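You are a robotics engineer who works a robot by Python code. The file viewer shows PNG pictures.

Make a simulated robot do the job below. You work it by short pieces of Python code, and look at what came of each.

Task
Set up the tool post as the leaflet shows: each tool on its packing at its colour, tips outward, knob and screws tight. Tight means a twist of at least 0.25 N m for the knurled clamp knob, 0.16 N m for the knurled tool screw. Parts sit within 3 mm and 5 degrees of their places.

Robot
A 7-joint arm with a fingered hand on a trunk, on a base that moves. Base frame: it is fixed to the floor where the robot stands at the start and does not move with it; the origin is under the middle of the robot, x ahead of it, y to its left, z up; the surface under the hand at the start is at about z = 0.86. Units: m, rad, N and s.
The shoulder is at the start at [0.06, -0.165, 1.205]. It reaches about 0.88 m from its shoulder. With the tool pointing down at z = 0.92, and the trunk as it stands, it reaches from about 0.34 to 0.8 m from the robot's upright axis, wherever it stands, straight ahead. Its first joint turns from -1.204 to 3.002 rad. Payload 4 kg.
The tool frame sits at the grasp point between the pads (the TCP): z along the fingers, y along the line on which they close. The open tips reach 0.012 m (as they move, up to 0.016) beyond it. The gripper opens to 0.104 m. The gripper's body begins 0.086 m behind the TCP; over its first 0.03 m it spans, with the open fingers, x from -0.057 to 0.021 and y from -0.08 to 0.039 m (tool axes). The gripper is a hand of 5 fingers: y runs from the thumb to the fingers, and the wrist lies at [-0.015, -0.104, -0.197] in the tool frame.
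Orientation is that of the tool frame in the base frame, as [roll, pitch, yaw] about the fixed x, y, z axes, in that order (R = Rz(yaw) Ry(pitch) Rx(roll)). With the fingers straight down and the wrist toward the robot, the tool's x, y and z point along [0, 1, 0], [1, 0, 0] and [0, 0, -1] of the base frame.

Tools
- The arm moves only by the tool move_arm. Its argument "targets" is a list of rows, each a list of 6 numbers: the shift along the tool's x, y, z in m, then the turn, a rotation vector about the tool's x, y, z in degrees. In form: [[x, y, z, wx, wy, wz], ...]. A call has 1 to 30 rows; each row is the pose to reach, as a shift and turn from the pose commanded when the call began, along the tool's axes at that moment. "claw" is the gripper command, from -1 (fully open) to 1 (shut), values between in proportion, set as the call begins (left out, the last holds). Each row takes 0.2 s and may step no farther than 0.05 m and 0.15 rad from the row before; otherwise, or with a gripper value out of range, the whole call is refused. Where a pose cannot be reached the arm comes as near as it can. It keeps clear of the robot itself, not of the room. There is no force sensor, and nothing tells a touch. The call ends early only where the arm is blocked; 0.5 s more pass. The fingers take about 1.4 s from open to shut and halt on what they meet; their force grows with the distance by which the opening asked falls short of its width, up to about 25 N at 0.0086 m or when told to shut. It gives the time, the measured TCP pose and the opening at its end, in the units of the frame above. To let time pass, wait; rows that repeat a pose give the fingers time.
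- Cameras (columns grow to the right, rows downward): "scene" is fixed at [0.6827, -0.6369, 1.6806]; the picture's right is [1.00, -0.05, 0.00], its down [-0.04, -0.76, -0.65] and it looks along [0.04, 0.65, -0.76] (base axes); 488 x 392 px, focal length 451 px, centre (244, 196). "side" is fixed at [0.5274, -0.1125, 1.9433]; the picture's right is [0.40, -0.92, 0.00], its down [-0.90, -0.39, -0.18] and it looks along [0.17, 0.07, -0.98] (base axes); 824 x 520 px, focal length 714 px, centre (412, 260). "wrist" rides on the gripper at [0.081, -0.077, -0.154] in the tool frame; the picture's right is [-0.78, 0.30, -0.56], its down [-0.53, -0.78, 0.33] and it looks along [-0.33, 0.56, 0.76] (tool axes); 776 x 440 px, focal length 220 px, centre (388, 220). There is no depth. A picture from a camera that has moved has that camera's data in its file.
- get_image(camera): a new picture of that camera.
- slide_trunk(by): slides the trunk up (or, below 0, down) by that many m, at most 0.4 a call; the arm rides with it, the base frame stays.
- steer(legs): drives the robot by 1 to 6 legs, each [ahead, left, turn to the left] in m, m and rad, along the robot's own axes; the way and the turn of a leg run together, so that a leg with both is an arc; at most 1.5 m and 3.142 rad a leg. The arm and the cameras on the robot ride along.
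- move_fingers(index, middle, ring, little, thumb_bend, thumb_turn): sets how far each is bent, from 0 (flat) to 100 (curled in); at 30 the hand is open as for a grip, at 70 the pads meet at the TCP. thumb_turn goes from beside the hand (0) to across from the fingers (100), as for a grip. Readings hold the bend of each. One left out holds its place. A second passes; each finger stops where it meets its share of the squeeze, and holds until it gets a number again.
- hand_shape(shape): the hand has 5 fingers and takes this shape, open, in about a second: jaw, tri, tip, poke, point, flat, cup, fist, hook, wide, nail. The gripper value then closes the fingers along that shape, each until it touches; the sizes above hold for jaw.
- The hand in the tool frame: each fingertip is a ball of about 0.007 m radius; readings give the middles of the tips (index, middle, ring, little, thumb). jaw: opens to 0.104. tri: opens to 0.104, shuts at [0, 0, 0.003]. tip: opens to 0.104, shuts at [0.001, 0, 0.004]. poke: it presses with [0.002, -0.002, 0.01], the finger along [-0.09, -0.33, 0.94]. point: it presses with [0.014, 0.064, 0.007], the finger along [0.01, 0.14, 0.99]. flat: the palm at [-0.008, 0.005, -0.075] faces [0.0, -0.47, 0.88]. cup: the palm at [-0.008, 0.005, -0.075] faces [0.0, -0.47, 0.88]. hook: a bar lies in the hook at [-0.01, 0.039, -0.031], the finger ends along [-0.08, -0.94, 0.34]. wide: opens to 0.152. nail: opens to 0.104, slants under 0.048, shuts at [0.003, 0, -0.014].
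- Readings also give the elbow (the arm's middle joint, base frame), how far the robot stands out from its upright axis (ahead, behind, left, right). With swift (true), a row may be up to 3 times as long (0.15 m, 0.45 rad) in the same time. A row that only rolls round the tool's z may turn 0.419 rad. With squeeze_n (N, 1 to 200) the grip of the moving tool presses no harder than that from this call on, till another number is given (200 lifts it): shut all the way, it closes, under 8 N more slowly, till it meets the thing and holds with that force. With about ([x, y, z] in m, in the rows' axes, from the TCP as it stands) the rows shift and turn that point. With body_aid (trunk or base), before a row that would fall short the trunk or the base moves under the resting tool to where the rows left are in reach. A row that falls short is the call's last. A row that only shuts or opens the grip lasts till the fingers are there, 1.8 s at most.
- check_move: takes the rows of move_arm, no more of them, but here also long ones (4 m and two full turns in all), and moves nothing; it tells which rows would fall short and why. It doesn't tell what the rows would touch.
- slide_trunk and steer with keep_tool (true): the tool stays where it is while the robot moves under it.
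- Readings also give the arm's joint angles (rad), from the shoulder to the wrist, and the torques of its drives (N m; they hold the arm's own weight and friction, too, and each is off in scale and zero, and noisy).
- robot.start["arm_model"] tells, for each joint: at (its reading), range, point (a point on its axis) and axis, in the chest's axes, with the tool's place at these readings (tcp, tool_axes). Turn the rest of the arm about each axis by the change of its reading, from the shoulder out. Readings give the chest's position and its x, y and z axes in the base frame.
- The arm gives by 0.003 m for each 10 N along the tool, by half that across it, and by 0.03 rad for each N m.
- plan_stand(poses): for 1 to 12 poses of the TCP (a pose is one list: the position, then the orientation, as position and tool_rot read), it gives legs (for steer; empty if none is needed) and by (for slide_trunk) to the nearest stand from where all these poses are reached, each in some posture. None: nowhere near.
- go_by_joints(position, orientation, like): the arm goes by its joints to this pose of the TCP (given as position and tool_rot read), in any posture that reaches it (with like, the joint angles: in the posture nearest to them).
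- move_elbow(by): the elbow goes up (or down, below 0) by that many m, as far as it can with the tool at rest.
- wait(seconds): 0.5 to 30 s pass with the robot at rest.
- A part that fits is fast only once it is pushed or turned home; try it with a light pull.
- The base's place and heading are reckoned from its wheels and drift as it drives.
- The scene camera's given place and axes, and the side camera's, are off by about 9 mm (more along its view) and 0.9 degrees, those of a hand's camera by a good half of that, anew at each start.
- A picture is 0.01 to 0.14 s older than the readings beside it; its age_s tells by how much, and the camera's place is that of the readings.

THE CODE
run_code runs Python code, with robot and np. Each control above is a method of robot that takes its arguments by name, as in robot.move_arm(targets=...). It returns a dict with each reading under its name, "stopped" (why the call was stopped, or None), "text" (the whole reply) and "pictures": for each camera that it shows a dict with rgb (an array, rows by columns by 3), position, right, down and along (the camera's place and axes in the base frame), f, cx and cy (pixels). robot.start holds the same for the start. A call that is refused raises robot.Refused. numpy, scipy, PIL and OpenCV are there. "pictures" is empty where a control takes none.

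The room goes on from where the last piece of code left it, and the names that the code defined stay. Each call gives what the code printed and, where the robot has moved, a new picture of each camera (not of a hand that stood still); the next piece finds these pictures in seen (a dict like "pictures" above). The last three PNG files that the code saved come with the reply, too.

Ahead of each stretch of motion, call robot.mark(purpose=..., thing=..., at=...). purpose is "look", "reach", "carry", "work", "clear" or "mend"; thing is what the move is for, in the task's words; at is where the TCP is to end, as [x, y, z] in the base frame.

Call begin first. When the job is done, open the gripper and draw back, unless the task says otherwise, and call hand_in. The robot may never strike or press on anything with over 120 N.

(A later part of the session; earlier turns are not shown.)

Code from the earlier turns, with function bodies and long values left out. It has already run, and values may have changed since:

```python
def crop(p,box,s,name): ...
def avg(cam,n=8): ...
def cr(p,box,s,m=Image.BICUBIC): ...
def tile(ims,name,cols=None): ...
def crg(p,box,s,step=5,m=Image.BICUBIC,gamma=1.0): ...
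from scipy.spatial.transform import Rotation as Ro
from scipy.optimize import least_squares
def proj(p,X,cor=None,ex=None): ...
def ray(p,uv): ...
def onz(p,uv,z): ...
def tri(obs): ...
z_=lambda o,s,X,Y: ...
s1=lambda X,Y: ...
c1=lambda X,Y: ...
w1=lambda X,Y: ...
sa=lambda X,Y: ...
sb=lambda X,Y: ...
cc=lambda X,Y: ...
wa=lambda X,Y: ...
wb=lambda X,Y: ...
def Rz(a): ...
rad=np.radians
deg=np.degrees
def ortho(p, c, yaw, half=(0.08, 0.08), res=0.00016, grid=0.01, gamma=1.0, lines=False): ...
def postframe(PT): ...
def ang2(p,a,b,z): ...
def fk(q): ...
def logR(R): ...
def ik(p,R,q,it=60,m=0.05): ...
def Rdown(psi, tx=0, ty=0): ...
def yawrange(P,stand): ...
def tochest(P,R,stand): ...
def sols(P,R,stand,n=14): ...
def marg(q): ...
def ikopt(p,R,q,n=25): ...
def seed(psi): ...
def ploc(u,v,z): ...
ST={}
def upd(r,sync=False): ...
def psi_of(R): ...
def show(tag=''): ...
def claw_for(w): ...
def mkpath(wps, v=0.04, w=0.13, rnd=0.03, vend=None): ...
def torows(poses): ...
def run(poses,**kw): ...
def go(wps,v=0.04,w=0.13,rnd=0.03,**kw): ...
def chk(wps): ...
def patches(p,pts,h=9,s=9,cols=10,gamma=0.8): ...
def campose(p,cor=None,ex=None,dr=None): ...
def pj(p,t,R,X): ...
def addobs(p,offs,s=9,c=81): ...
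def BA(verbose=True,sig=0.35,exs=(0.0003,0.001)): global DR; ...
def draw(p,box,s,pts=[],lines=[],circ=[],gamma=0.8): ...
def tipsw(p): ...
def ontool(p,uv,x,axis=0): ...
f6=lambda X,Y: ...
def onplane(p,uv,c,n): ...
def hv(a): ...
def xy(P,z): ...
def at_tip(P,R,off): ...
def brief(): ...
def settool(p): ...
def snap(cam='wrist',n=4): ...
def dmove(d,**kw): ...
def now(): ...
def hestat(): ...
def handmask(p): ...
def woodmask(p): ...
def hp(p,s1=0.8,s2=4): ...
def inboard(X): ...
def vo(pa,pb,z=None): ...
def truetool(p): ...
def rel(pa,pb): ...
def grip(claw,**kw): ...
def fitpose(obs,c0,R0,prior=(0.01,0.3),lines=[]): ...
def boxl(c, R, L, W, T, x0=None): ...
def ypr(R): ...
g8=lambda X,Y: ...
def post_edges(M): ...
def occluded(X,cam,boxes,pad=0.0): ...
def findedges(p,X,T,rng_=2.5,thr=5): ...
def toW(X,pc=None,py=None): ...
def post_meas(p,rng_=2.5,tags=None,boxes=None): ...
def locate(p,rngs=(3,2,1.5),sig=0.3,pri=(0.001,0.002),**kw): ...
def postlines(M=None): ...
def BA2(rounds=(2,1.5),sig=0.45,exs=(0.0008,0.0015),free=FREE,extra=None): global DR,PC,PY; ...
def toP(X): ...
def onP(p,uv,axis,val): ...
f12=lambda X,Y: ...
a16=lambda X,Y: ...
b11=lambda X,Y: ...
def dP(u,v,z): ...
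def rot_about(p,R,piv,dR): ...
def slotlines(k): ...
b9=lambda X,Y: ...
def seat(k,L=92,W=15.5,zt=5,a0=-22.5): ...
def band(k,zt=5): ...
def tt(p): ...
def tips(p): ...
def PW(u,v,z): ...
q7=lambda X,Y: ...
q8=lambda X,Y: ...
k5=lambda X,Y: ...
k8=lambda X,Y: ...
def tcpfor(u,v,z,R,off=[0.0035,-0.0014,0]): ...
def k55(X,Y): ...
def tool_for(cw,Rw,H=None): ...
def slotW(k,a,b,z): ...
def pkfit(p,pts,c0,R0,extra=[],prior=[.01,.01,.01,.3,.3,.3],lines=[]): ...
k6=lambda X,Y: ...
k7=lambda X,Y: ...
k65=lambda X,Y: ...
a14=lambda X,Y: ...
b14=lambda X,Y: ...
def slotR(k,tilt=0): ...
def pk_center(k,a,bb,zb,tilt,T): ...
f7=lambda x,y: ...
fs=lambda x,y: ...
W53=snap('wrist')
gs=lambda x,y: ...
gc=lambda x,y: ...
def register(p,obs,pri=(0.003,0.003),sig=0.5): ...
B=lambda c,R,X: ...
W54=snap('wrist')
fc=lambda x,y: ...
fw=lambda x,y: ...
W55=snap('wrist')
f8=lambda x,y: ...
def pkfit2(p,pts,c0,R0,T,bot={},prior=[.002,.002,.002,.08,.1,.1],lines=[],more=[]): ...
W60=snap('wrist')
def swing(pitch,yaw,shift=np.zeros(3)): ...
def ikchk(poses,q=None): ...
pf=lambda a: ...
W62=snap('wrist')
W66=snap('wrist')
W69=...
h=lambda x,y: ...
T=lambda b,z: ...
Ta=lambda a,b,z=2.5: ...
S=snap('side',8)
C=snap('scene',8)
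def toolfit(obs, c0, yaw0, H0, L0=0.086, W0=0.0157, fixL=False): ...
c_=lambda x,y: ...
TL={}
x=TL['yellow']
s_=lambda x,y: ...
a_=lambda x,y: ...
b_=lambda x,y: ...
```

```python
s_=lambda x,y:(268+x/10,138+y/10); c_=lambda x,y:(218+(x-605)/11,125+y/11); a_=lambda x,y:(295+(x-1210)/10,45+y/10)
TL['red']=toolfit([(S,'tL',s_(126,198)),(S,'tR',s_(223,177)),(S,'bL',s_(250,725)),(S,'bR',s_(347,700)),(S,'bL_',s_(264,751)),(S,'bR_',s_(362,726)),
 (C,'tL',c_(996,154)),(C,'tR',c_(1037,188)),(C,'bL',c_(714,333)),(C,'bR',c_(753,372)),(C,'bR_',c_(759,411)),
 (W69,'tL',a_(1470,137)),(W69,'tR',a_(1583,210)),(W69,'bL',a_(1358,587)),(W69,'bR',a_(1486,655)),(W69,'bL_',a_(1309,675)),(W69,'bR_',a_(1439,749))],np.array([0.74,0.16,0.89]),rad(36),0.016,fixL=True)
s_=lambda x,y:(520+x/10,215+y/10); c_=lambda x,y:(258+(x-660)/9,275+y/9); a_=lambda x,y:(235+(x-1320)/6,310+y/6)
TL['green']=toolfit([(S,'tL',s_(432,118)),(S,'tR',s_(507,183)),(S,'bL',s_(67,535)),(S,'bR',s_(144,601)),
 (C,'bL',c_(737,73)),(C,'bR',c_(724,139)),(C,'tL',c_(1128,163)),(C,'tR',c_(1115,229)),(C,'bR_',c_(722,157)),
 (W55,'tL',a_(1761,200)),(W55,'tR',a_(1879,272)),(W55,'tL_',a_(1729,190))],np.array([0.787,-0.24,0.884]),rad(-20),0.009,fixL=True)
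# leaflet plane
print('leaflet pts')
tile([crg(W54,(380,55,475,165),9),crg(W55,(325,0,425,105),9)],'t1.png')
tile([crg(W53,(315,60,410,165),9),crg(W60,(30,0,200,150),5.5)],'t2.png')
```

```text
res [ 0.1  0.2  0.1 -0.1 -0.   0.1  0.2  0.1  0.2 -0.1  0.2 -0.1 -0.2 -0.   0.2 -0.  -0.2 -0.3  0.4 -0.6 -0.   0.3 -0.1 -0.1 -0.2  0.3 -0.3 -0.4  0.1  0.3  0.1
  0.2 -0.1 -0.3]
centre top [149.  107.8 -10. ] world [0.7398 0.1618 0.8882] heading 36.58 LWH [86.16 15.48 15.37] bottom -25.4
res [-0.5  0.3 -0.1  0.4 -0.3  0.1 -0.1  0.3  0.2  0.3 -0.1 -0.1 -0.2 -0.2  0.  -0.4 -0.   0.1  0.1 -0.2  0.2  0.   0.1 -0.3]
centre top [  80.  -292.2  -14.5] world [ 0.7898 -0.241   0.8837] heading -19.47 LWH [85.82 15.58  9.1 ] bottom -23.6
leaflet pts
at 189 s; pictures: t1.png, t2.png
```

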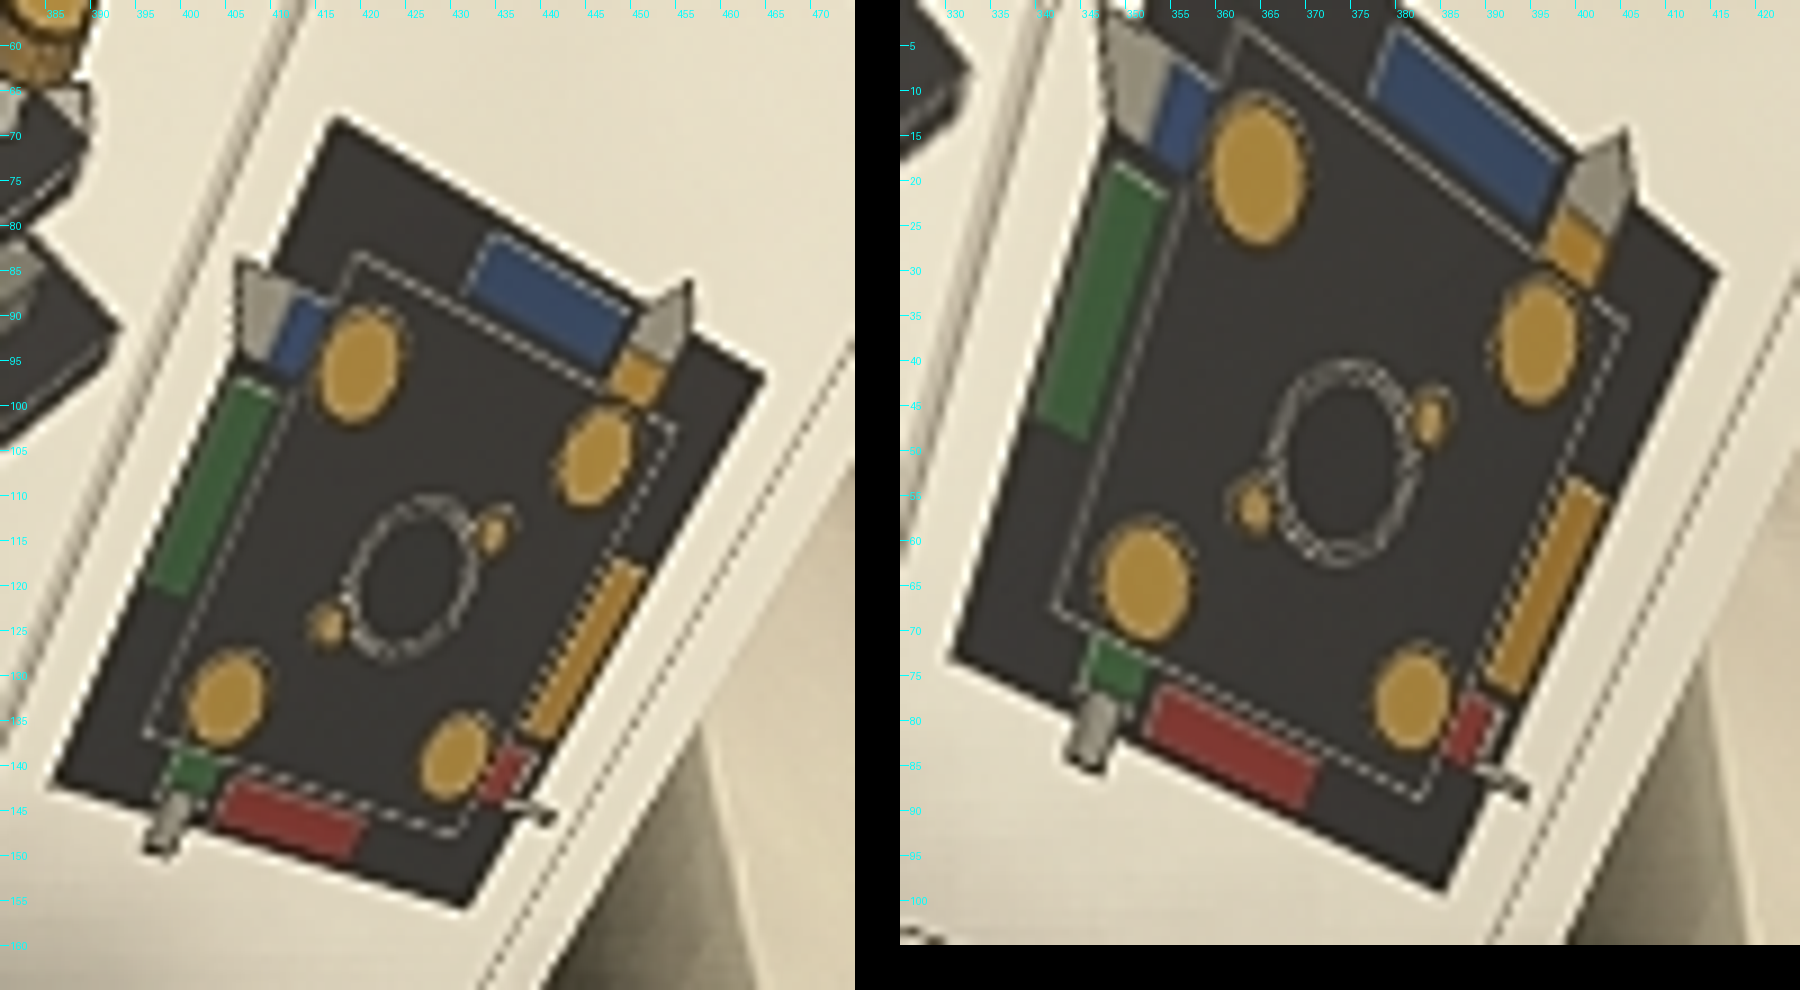

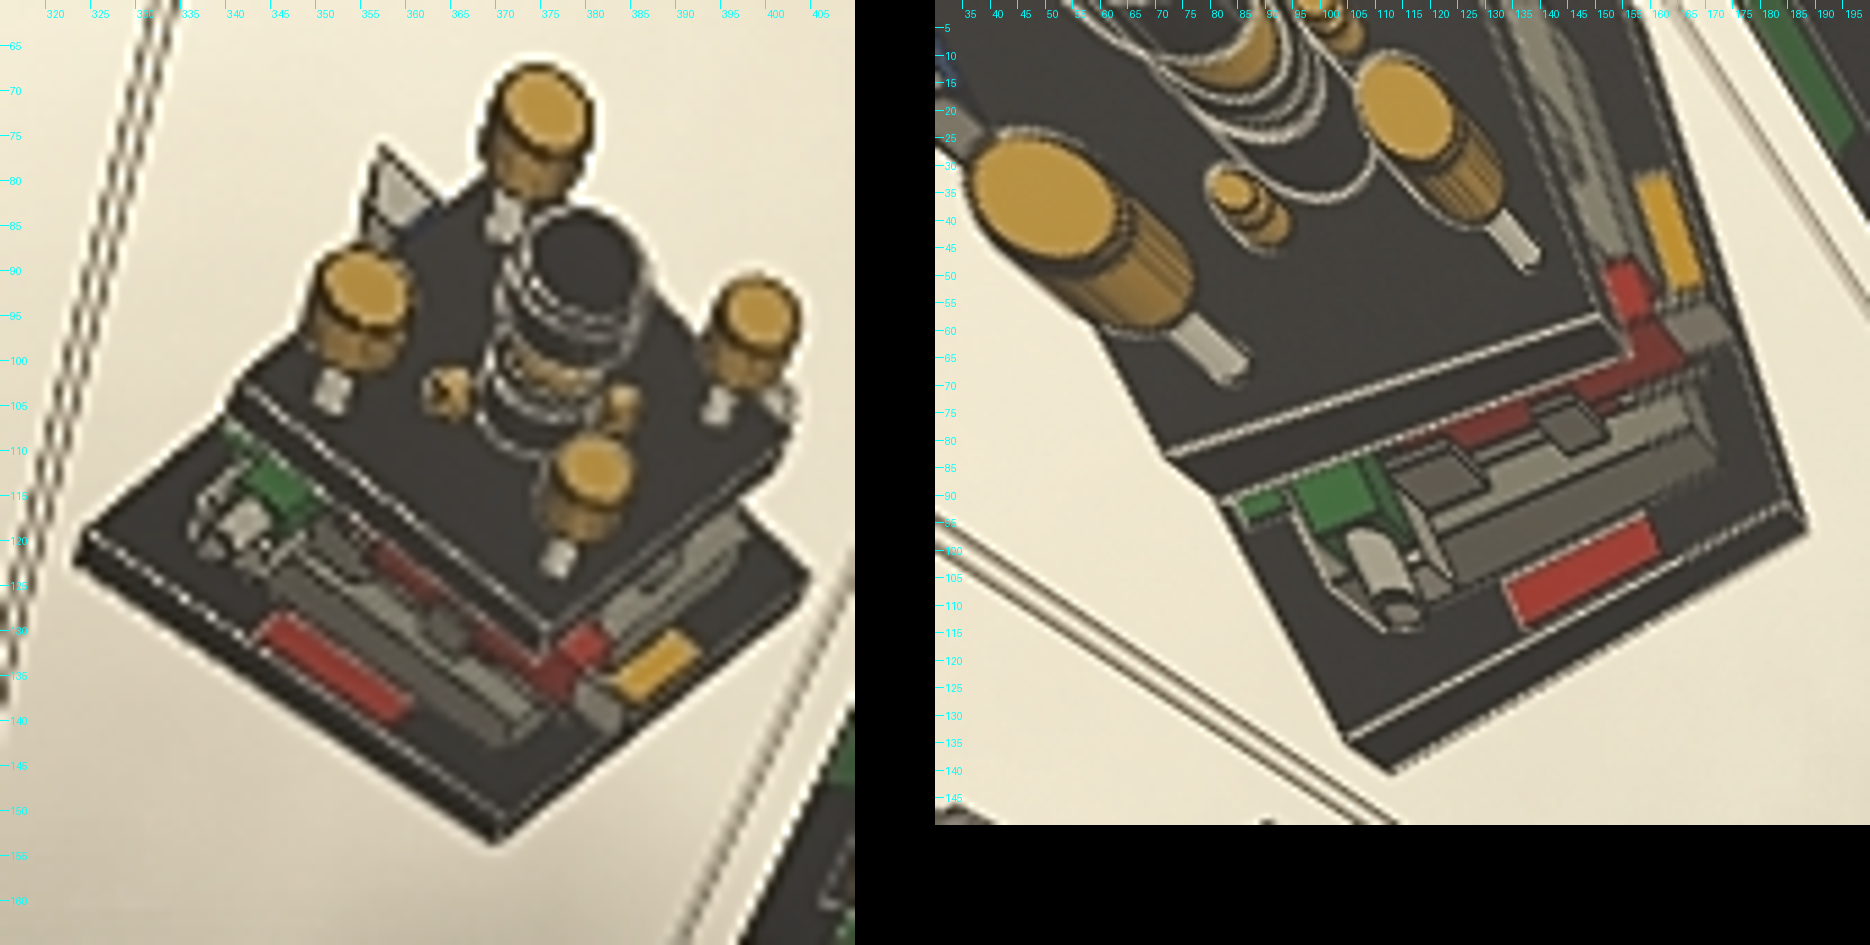

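```python
LT=0.043; WT=0.0078
def tkey(k,H): return np.array([(-LT if k[0]=='b' else LT),(WT if k[1]=='L' else -WT),(-H if k.endswith('_') else 0)])
def tfit(p,pts,c0,R0,H,prior=[.002,.002,.002,.05,.08,.08],lines=[],more=[]):
    ln=[(p,tkey('b'+k,H),tkey('t'+k,H),uv) for k,uv in lines]
    c,R=fitpose([(p,tkey(k,H),uv) for k,uv in pts.items()]+[(q,tkey(k,H),uv) for q,k,uv in more],c0,R0,prior=prior,lines=ln); tp,tR=truetool(p)
    print('  centre',np.round(toP(c),1),'ypr',ypr(R),'butt',np.round(toP(c+R@[-LT,0,0]),1),'buttbot',np.round(toP(c+R@[-LT,0,-H]),1),'tipend',np.round(toP(c+R@[LT,0,0]),1),'| tool: centre',np.round(tR.T@(c-tp)*1000,1),'axis',np.round(tR.T@R[:,0],3))
    print('  tips in bar frame',np.round((tips(p)-c)@R*1000,1)[[0,4]].tolist())
    return c,R
def tbox(c,R,H): return boxl(c,R,2*LT,2*WT,H)
x=TL['red']; ct=x[:3].copy(); Rt=Rz(x[3]); H=0.0155
R=Rdown(deg(x[3])-90); mid=np.array([0.0032,-0.0015,-0.014])
OF2=np.array([-0.002,0.0,0.001])
pg=at_tip(ct+Rt@[0.0175,0,-0.0035],R,mid)-OF2; print(pg)
p0,R0=ST['cp'].copy(),ST['cR'].copy()
robot.mark(purpose='reach',thing='red tool',at=[float(v) for v in pg])
path=mkpath([(p0+dP(0,-8,6),R0),(p0+dP(0,-8,50),Rdown(14,0,-10)),(PW(30,0,100),Rdown(-15)),(pg+[0,0,0.06],R),(pg+[0,0,0.02],R)],v=0.045,rnd=0.02)
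if ikchk(path):
    run(path,claw=claw_for(0.028)); show(); brief()
    W74=snap('wrist')
    tile([draw(W74,(300,190,460,330),7,lines=tbox(ct,Rt,H))],'a.png')
```

```text
[0.7541 0.1691 0.8697]
ik [(True, np.float64(0.19)), (True, np.float64(0.19)), (True, np.float64(0.26)), (True, np.float64(0.34)), (True, np.float64(0.42)), (True, np.float64(0.44)), (True, np.float64(0.44)), (True, np.float64(0.44)), (True, np.float64(0.44)), (True, np.float64(0.42)), (True, np.float64(0.41)), (True, np.float64(0.41)), (True, np.float64(0.43))] (True, np.float64(0.43)) [ 1.51  0.16 -1.98  0.7  -1.85  1.58 -1.03]
 t 191.7 p [0.7558 0.1689 0.8891] psi -53.4 err mm [ 1.7 -0.2 -0.6] deg [-0.09 -0.17 -0.03] w 0.0295 stop None q [1.484, 0.188, -1.847, 0.742, -1.977, 1.639, -1.028]
   tips [0.0016, 0.0217, -0.0138] [0.0024, -0.0219, -0.0156] bend [71.0, 93.0, 95.0, 96.0, 50.0, 100.0] tq [18.62, 1.16, 4.99, -0.91, -0.4, 0.19, 0.13]
at 192 s; pictures: scene, wrist, side, a.png
```

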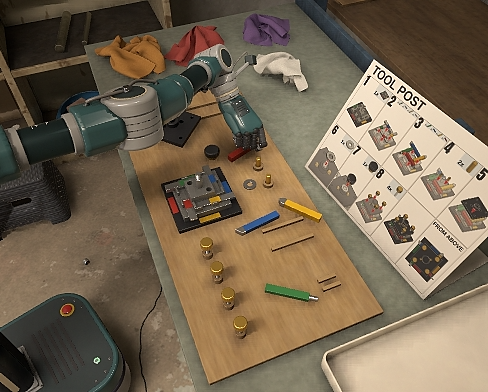

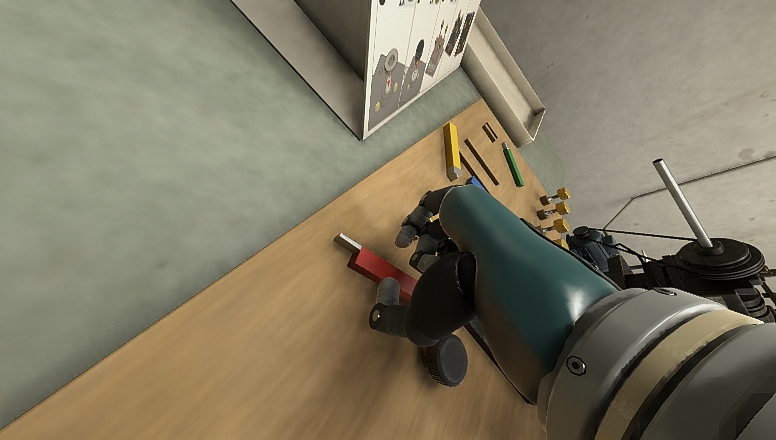

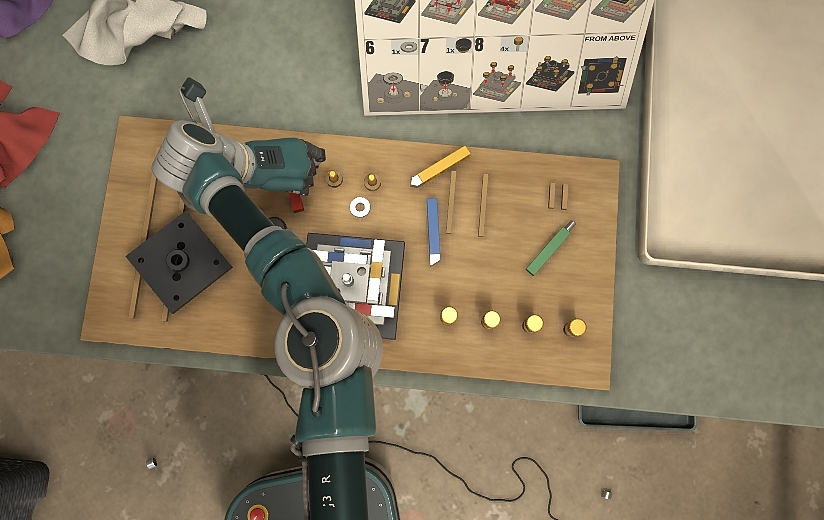

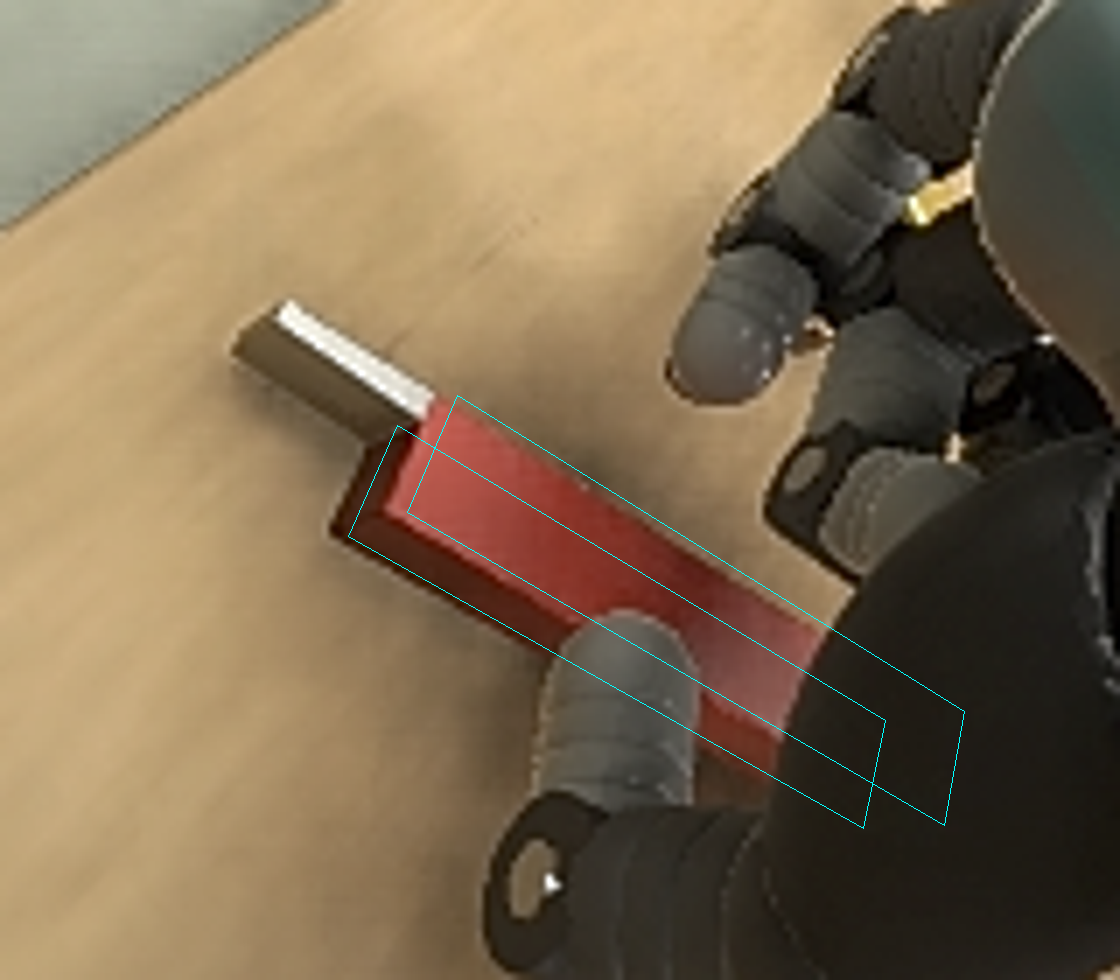

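```python
h=lambda x,y:(300+x/7,190+y/7)
c1,R1=tfit(W74,{'tR':h(437,395),'tL':h(384,512),'tL_':h(330,533)},ct,Rt,H,prior=[.004,.004,.0012,.005,.005,.02],lines=[('R',h(820,630)),('L',h(775,738)),('L_',h(540,650))])
for q in ((290,298),(277,320)):
    t,d_=ray(W74,h(*q)); X=t+d_*((c1[2]-t[2])/d_[2]); print('blade',np.round(R1.T@(X-c1)*1000,1))
tt(W74)
```

```text
res [ 0.1 -0.2  0.3 -0.2 -0.3  0.2  0.  -0.3  0.5] sd mm [0.2 0.6 1.1] deg [0.3 0.3 0.3]
  centre [150.7 109.2 -10.6] ypr [36.57  0.05 -0.11] butt [110.3  94.7 -10.6] buttbot [110.3  94.7 -26.1] tipend [191.2 123.7 -10.7] | tool: centre [-14.6  -4.1   0.6] axis [ 1.     0.001 -0.003]
  tips in bar frame [[16.2, -25.8, 14.4], [17.0, 17.8, 16.2]]
blade [63.8 -8.2  0. ]
blade [63.9 -5.1  0. ]
true [0.7552 0.1691 0.8881] psi -53.36 true-cmd mm [ 1.1 -0.  -1.5] deg [-0.17 -0.19 -0.06]
at 192 s; pictures: none, as the robot has not moved
```

```python
R=ST['cR']; pg=ST['cp']+R@[-0.0005,-0.0026,0.0188]
robot.mark(purpose='reach',thing='red tool',at=[float(v) for v in pg])
run([(pg+[0,0,0.012],R),(pg+[0,0,0.004],R),(pg,R)]); show()
run([(pg,R)]*6,claw=1,squeeze_n=22); show(); brief()
robot.mark(purpose='carry',thing='red tool',at=[float(v) for v in pg+[0,0,0.022]])
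run([(pg+[0,0,z],R) for z in (0.003,0.009,0.016,0.021,0.022)]); show(); brief()
W75=snap('wrist'); C=snap('scene'); S=snap('side')
tile([draw(W75,(310,200,450,320),7),draw(C,(215,120,275,175),14)],'a.png')
```

```text
t 192.8 p [0.7514 0.1714 0.8713] psi -53.3 err mm [-0.8  0.5  0.4] deg [-0.09 -0.06 -0.14] w 0.0295 stop None q [1.454, 0.173, -1.854, 0.719, -1.984, 1.614, -1.018]
 t 195.2 p [0.7515 0.1716 0.8717] psi -53.3 err mm [-0.7  0.7  0.8] deg [-0.21 -0.06 -0.14] w 0.01 stop None q [1.456, 0.173, -1.854, 0.721, -1.984, 1.614, -1.018]
   tips [0.0028, 0.012, -0.0131] [0.0026, -0.0143, -0.0149] bend [74.0, 100.0, 100.0, 100.0, 50.0, 100.0] tq [18.81, 1.4, 4.77, -1.26, -0.11, 0.33, 0.03]
 t 196.6 p [0.7532 0.17   0.8912] psi -53.4 err mm [ 1.  -0.9 -1.7] deg [-0.09 -0.06 -0.03] w 0.0099 stop None q [1.491, 0.192, -1.847, 0.757, -1.974, 1.648, -1.019]
   tips [0.0028, 0.012, -0.0131] [0.0026, -0.0143, -0.0149] bend [74.0, 100.0, 100.0, 100.0, 50.0, 100.0] tq [19.85, 1.02, 5.15, -1.39, -0.39, 0.28, -0.03]
at 197 s; pictures: scene, wrist, side, a.png
```

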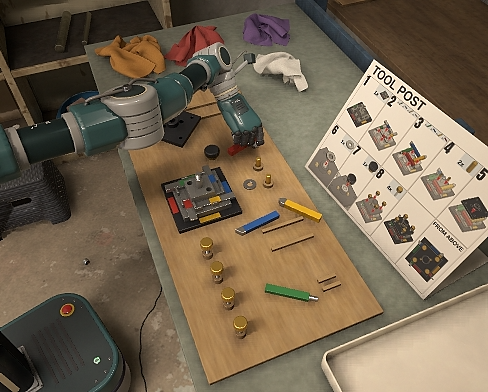

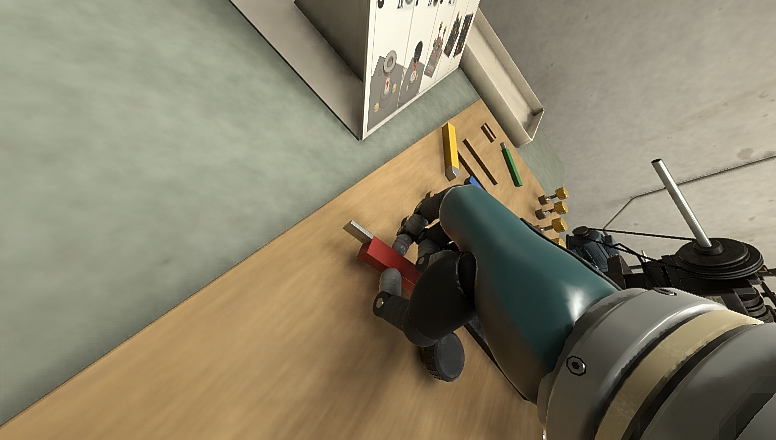

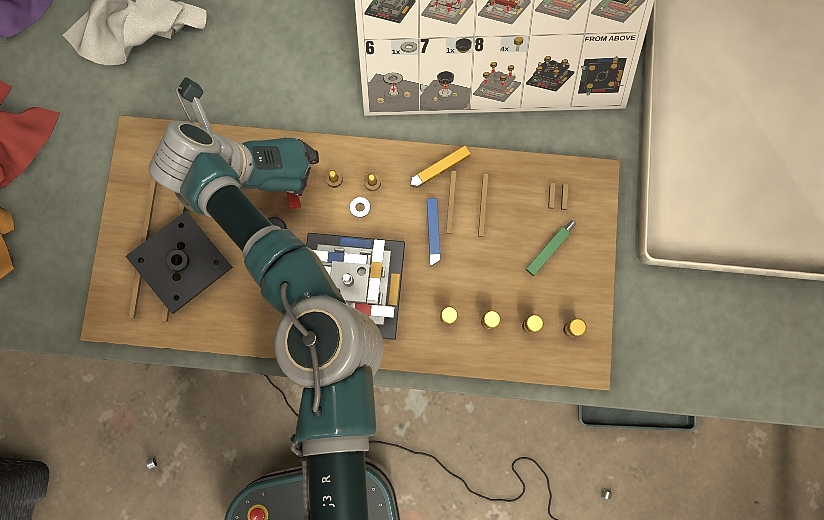

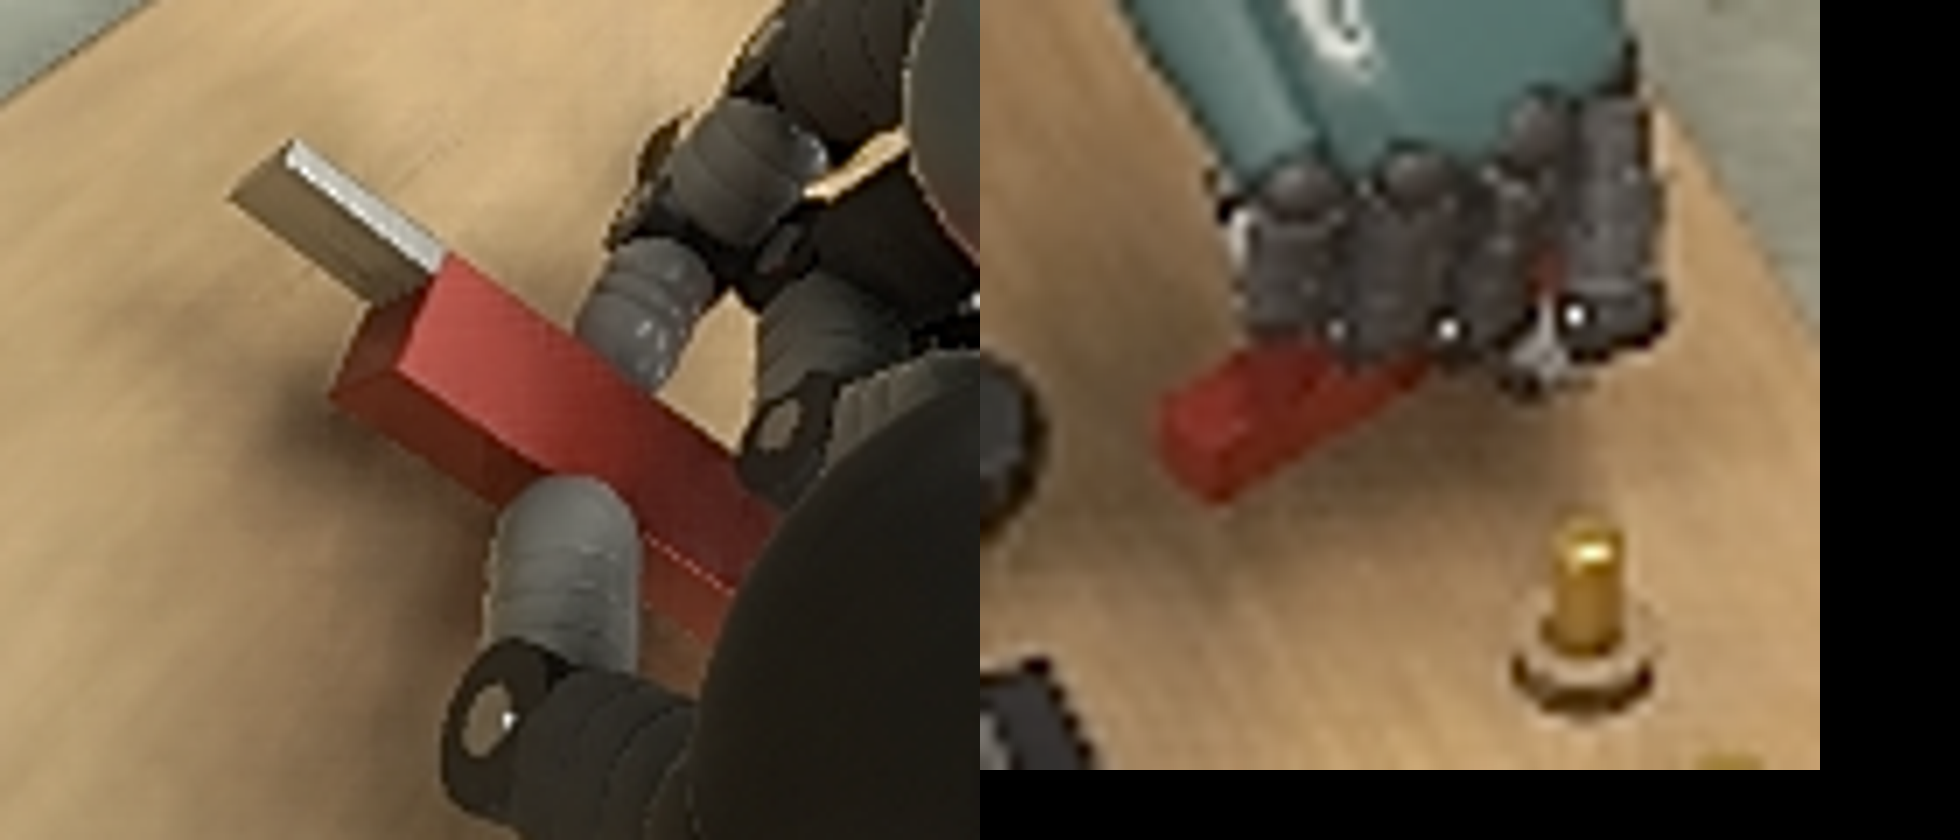

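```python
h=lambda x,y:(310+x/7,200+y/7); g=lambda x,y:(215+(x-980)/14,120+y/14)
_tk=tkey
def tkey(k,H):
    if k=='kR': return np.array([0.0638,-0.0078,0])
    if k=='kL': return np.array([0.0638,-0.0049,0])
    return _tk(k,H)
W75['ex']=np.zeros(6)
c2,R2=tfit(W75,{'tR':h(449,252),'tL':h(396,364),'tL_':h(328,400),'kR':h(296,139),'kL':h(285,158)},c1+[0,0,0.021],R1,H,prior=[.002,.002,.002,.05,.15,.08],lines=[('R',h(740,460)),('L',h(730,590)),('L_',h(690,690)),('L_',h(490,505))])
print([np.round(proj(C,c2+R2@tkey(k,H)-(c1-ct))-g(*q),1) for k,q in (('bL',(1156,402)),('bR',(1207,452)),('bR_',(1214,508)))])
```

```text
res [ 0.1 -0.2 -0.1 -1.  -0.2  0.8  0.5 -0.2  0.4 -0.3  1.1  1.2 -3.2  1.9] sd mm [0.2 0.7 1.2] deg [1.1 1.3 0.8]
  centre [149.9 110.5  13. ] ypr [30.4   3.36  6.42] butt [108.2 100.5  15.6] buttbot [106.9 101.9   0.2] tipend [191.7 120.6  10.5] | tool: centre [-13.1  -3.9 -18.7] axis [0.992 0.112 0.056]
  tips in bar frame [[17.9, -14.4, -3.0], [14.6, 11.7, -4.4]]
[array([-1.5, -3.2]), array([-1.5, -2.6]), array([-2.6, -2.3])]
at 197 s; pictures: none, as the robot has not moved
```

```python
dd=c1-ct
def shifted(p,d):
    q=dict(p); t,Rc=campose(p); q['ex']=np.r_[Rc.T@d,0,0,0]; return q
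Cs=shifted(C,dd)
c2,R2=tfit(W75,{'tR':h(449,252),'tL':h(396,364),'tL_':h(328,400),'kR':h(296,139),'kL':h(285,158)},c1+[0,0,0.021],R1,H,prior=[.002,.002,.002,.05,.15,.08],lines=[('R',h(740,460)),('L',h(730,590))],more=[(Cs,'bL',g(1156,402)),(Cs,'bR',g(1207,452)),(Cs,'bR_',g(1214,508))])
tile([draw(W75,(310,200,450,320),7,lines=tbox(c2,R2,H),gamma=0.6),draw(shifted(S,dd),(270,170,330,225),14,lines=tbox(c2,R2,H))],'a.png')
```

```text
res [-0.1 -0.5  0.1  0.2 -0.4 -0.1  0.1  0.   0.1  0.3 -0.3 -0.1  0.1 -0.1 -0.3  0.3 -0.3  0.1] sd mm [0.2 0.4 0.5] deg [1.2 0.8 0.4]
  centre [150.6 108.3  10.8] ypr [34.54 -0.81  2.  ] butt [109.7  95.3  10.2] buttbot [109.7  95.8  -5.3] tipend [191.6 121.4  11.4] | tool: centre [-13.2  -1.6 -16.5] axis [ 0.999  0.04  -0.018]
  tips in bar frame [[16.5, -13.1, -3.2], [15.2, 13.3, -2.4]]
at 197 s; pictures: a.png
```

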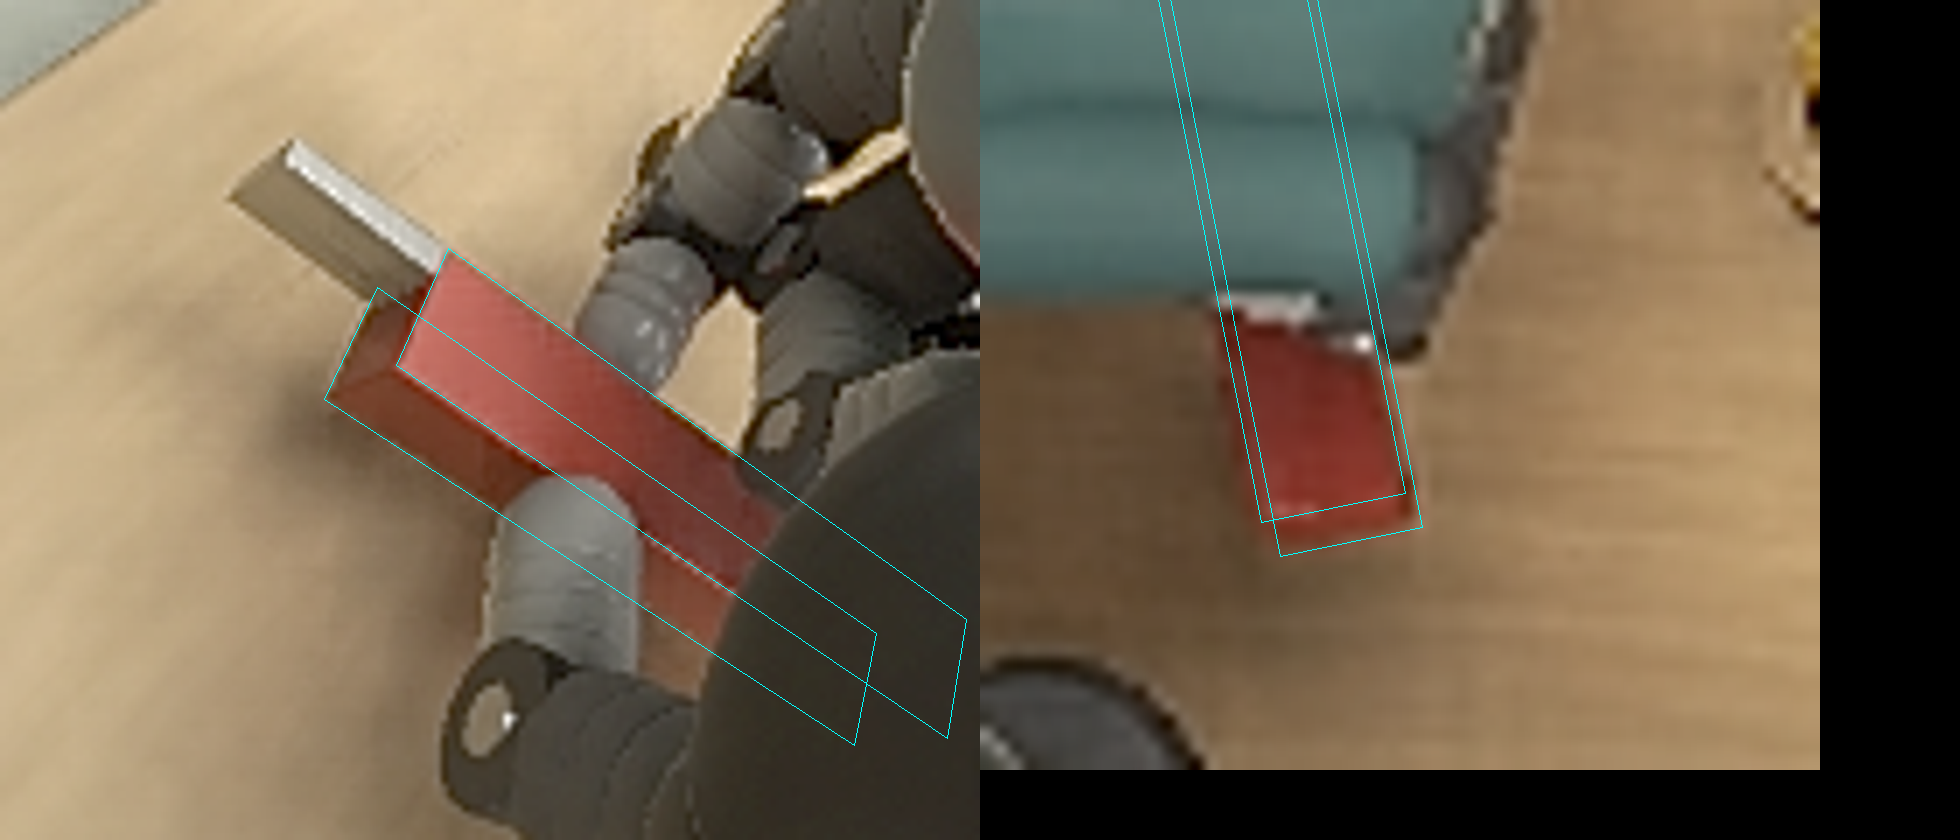

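```python
tp,tR=truetool(W75); HOLD=(tR.T@(c2-tp),tR.T@R2@Ro.from_rotvec([rad(-1.5),0,0]).as_matrix())
def tl_center(k,a,bb,zb,tilt,H):
    Rw=slotR(k,tilt); return slotW(k,a,bb,zb)+Rw@[LT,0,H],Rw
cw,Rw=tl_center(2,37.6,-20.0,27,4,H)
p,R=tool_for(cw,Rw); OFF=np.array([-0.001,0.0,0.0005]); p=p-OFF
print(toP(p),psi_of(R),R[:,2])
p0=ST['cp'].copy()
path=mkpath([(p0+[-0.003,-0.003,0.06],Rdown(-60)),(PW(40,20,92),Rdown(-120)),(p+dP(0,0,52),R),(p,R)],v=0.035,w=0.13,rnd=0.03)
if ikchk(path):
    robot.mark(purpose='carry',thing='red tool',at=[float(v) for v in p])
    run(path); show(); brief()
    W76=snap('wrist'); locate(W76,pri=(0.001,0.0015)); tp,tR=tt(W76); C=snap('scene'); S=snap('side')
    c3,R3=tp+tR@HOLD[0],tR@HOLD[1]
    tile([draw(W76,(310,200,450,320),7,lines=tbox(c3,R3,H)+slotlines(2),gamma=0.7),draw(S,(305,280,405,345),9,lines=tbox(c3,R3,H)[:1]),draw(C,(150,165,230,235),11,lines=tbox(c3,R3,H)[:1])],'a.png',2)
```

```text
[-37.9198 -36.1913  29.1917] -160.86573178057844 [ 0.0027 -0.0538 -0.9985]
ik [(True, np.float64(0.34)), (True, np.float64(0.24)), (True, np.float64(0.18)), (True, np.float64(0.16)), (True, np.float64(0.15)), (True, np.float64(0.16)), (True, np.float64(0.19)), (True, np.float64(0.23)), (True, np.float64(0.3))] (True, np.float64(0.31)) [ 1.76  0.81 -2.13  1.44 -0.94  1.69  0.76]
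 t 200.8 p [ 0.6037 -0.0283  0.9275] psi -160.5 err mm [1.  1.9 0.2] deg [-0.35  0.02 -0.35] w 0.0099 stop None q [1.749, 0.81, -2.086, 1.452, -0.953, 1.71, 0.787]
   tips [0.0028, 0.012, -0.0131] [0.002, -0.014, -0.0152] bend [74.0, 100.0, 100.0, 100.0, 50.0, 100.0] tq [14.92, -0.17, 8.14, -1.18, 0.94, 0.6, 0.02]
  locate n 165 med 0.24 ex [-0.8 -0.2  1.6  0.3  0.6 -4.3]
true [ 0.6019 -0.03    0.9265] psi -160.42 true-cmd mm [-0.8  0.2 -0.8] deg [-0.31 -0.17 -0.46]
at 201 s; pictures: scene, wrist, side, a.png
```

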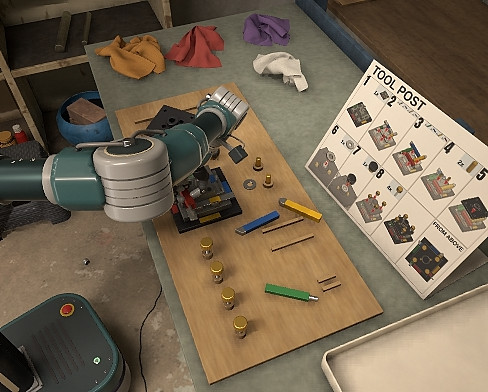

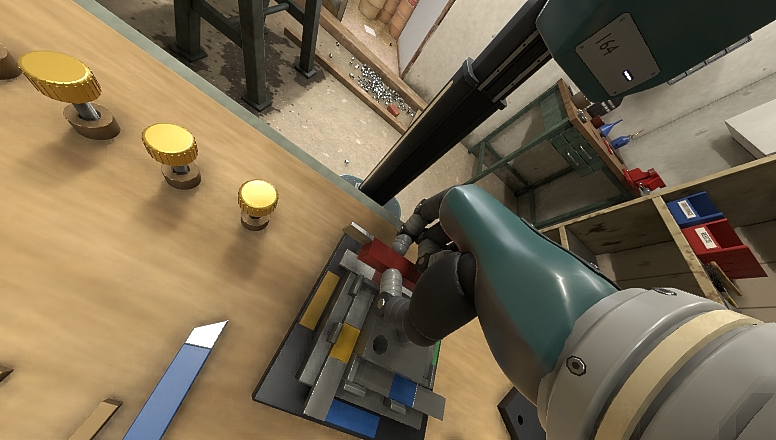

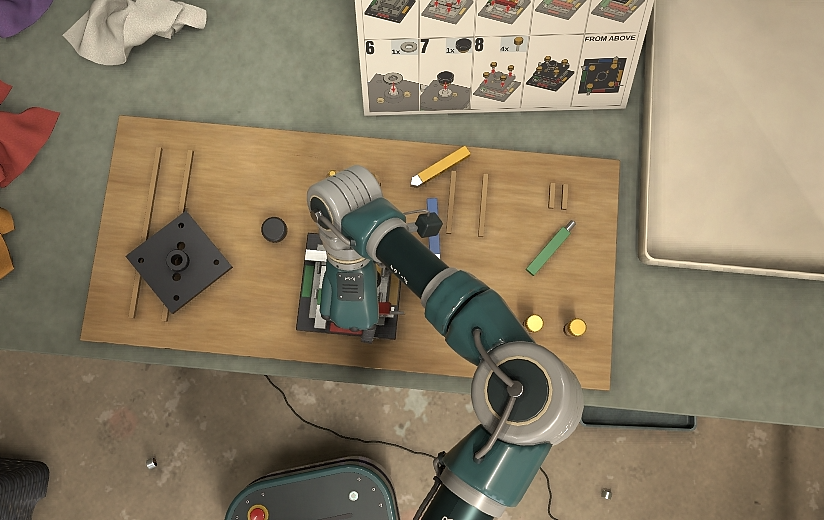

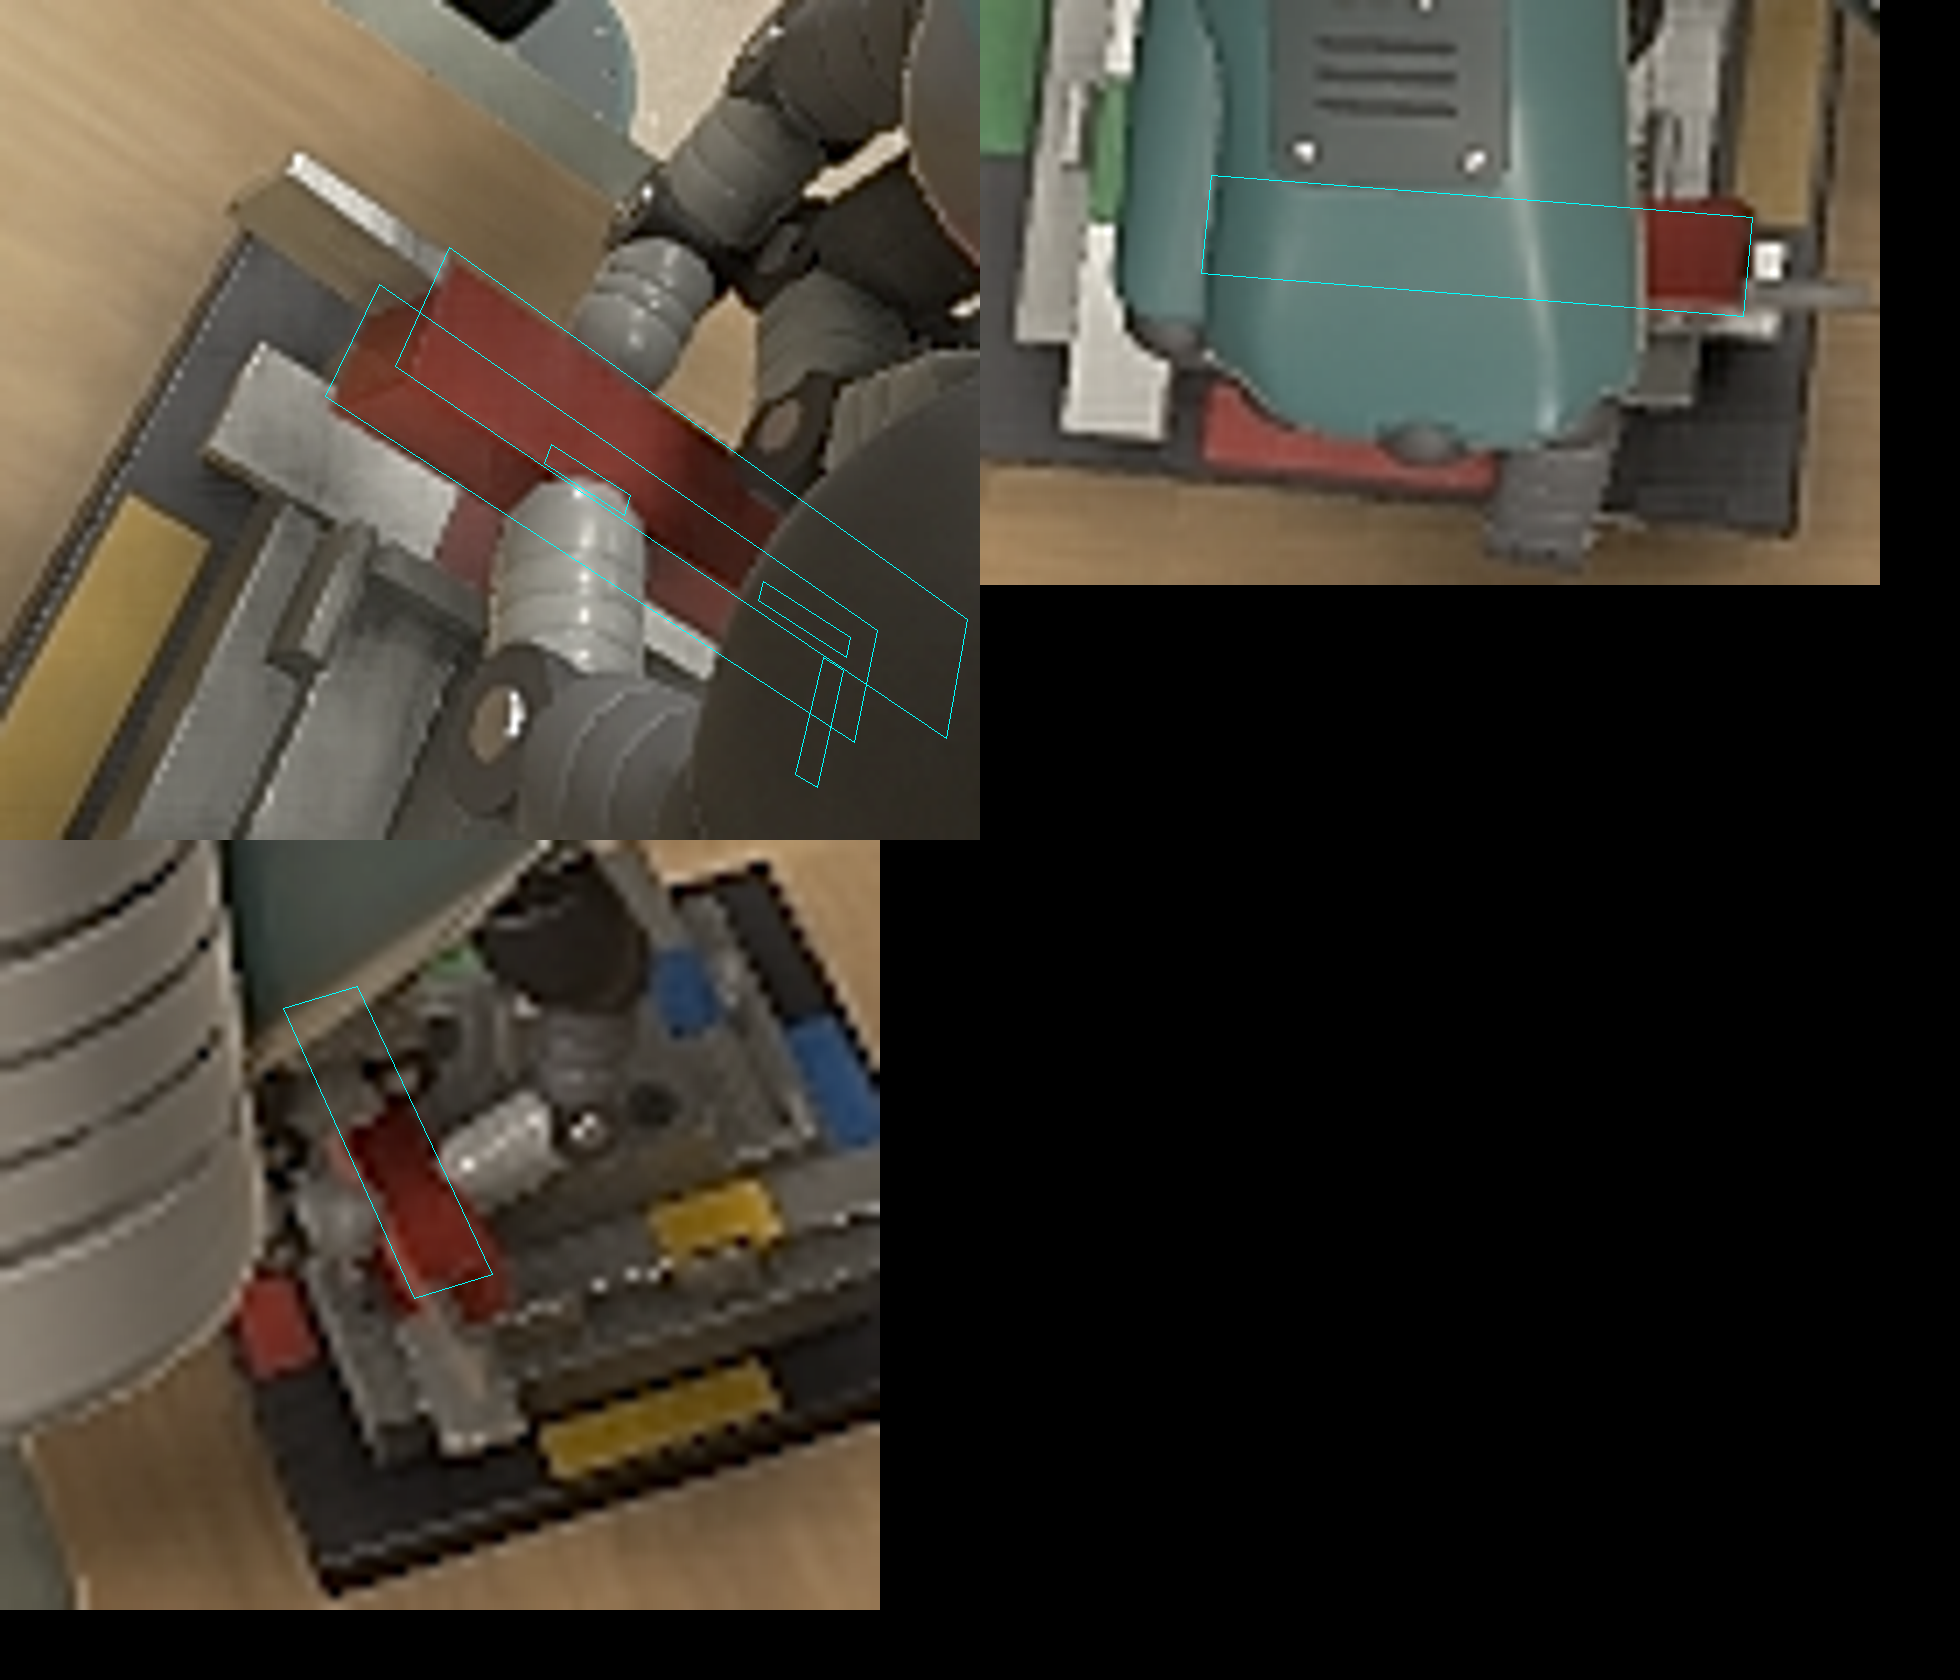

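```python
g=lambda x,y:(305+(x-980)/9,280+y/9)
c4,R4=tfit(W76,{'tR':h(452,259),'tL':h(401,372),'tL_':h(330,404),'kR':h(300,153),'kL':h(289,171)},c3,R3,H,prior=[.001,.001,.0007,.03,.03,.08],lines=[('R',h(740,463)),('L_',h(690,630))])
print([np.round(proj(S,c4+R4@tkey(k,H))-g(*q),1) for k,q in (('tL',(1747,203)),('tR',(1741,300)))], 'pack tail',np.round(proj(S,slotW(2,44.2,67.9,3))-g(1776,335),1))
print(np.round(toP(tips(W76))[[0,4]],1))
```

```text
res [ 0.1 -0.3 -0.2  0.5  0.1  0.2 -0.  -0.4 -0.1  0.  -0.7  0.5] sd mm [0.4 0.3 0.6] deg [1.1 1.  0.6]
  centre [-37.5 -20.7  43.6] ypr [-72.21  -3.35  -0.73] butt [-38.2  22.3  41.1] buttbot [-38.4  21.4  25.7] tipend [-36.9 -63.6  46.2] | tool: centre [-14.3  -1.5 -16. ] axis [ 0.999  0.032 -0.009]
  tips in bar frame [[17.5, -13.0, -3.0], [15.9, 13.0, -1.0]]
[array([-0.2,  1.4]), array([-0.4,  1.6])] pack tail [-0.5  0.6]
[[-50.3 -38.5  41.9]
 [-24.3 -36.4  43.4]]
at 201 s; pictures: none, as the robot has not moved
```

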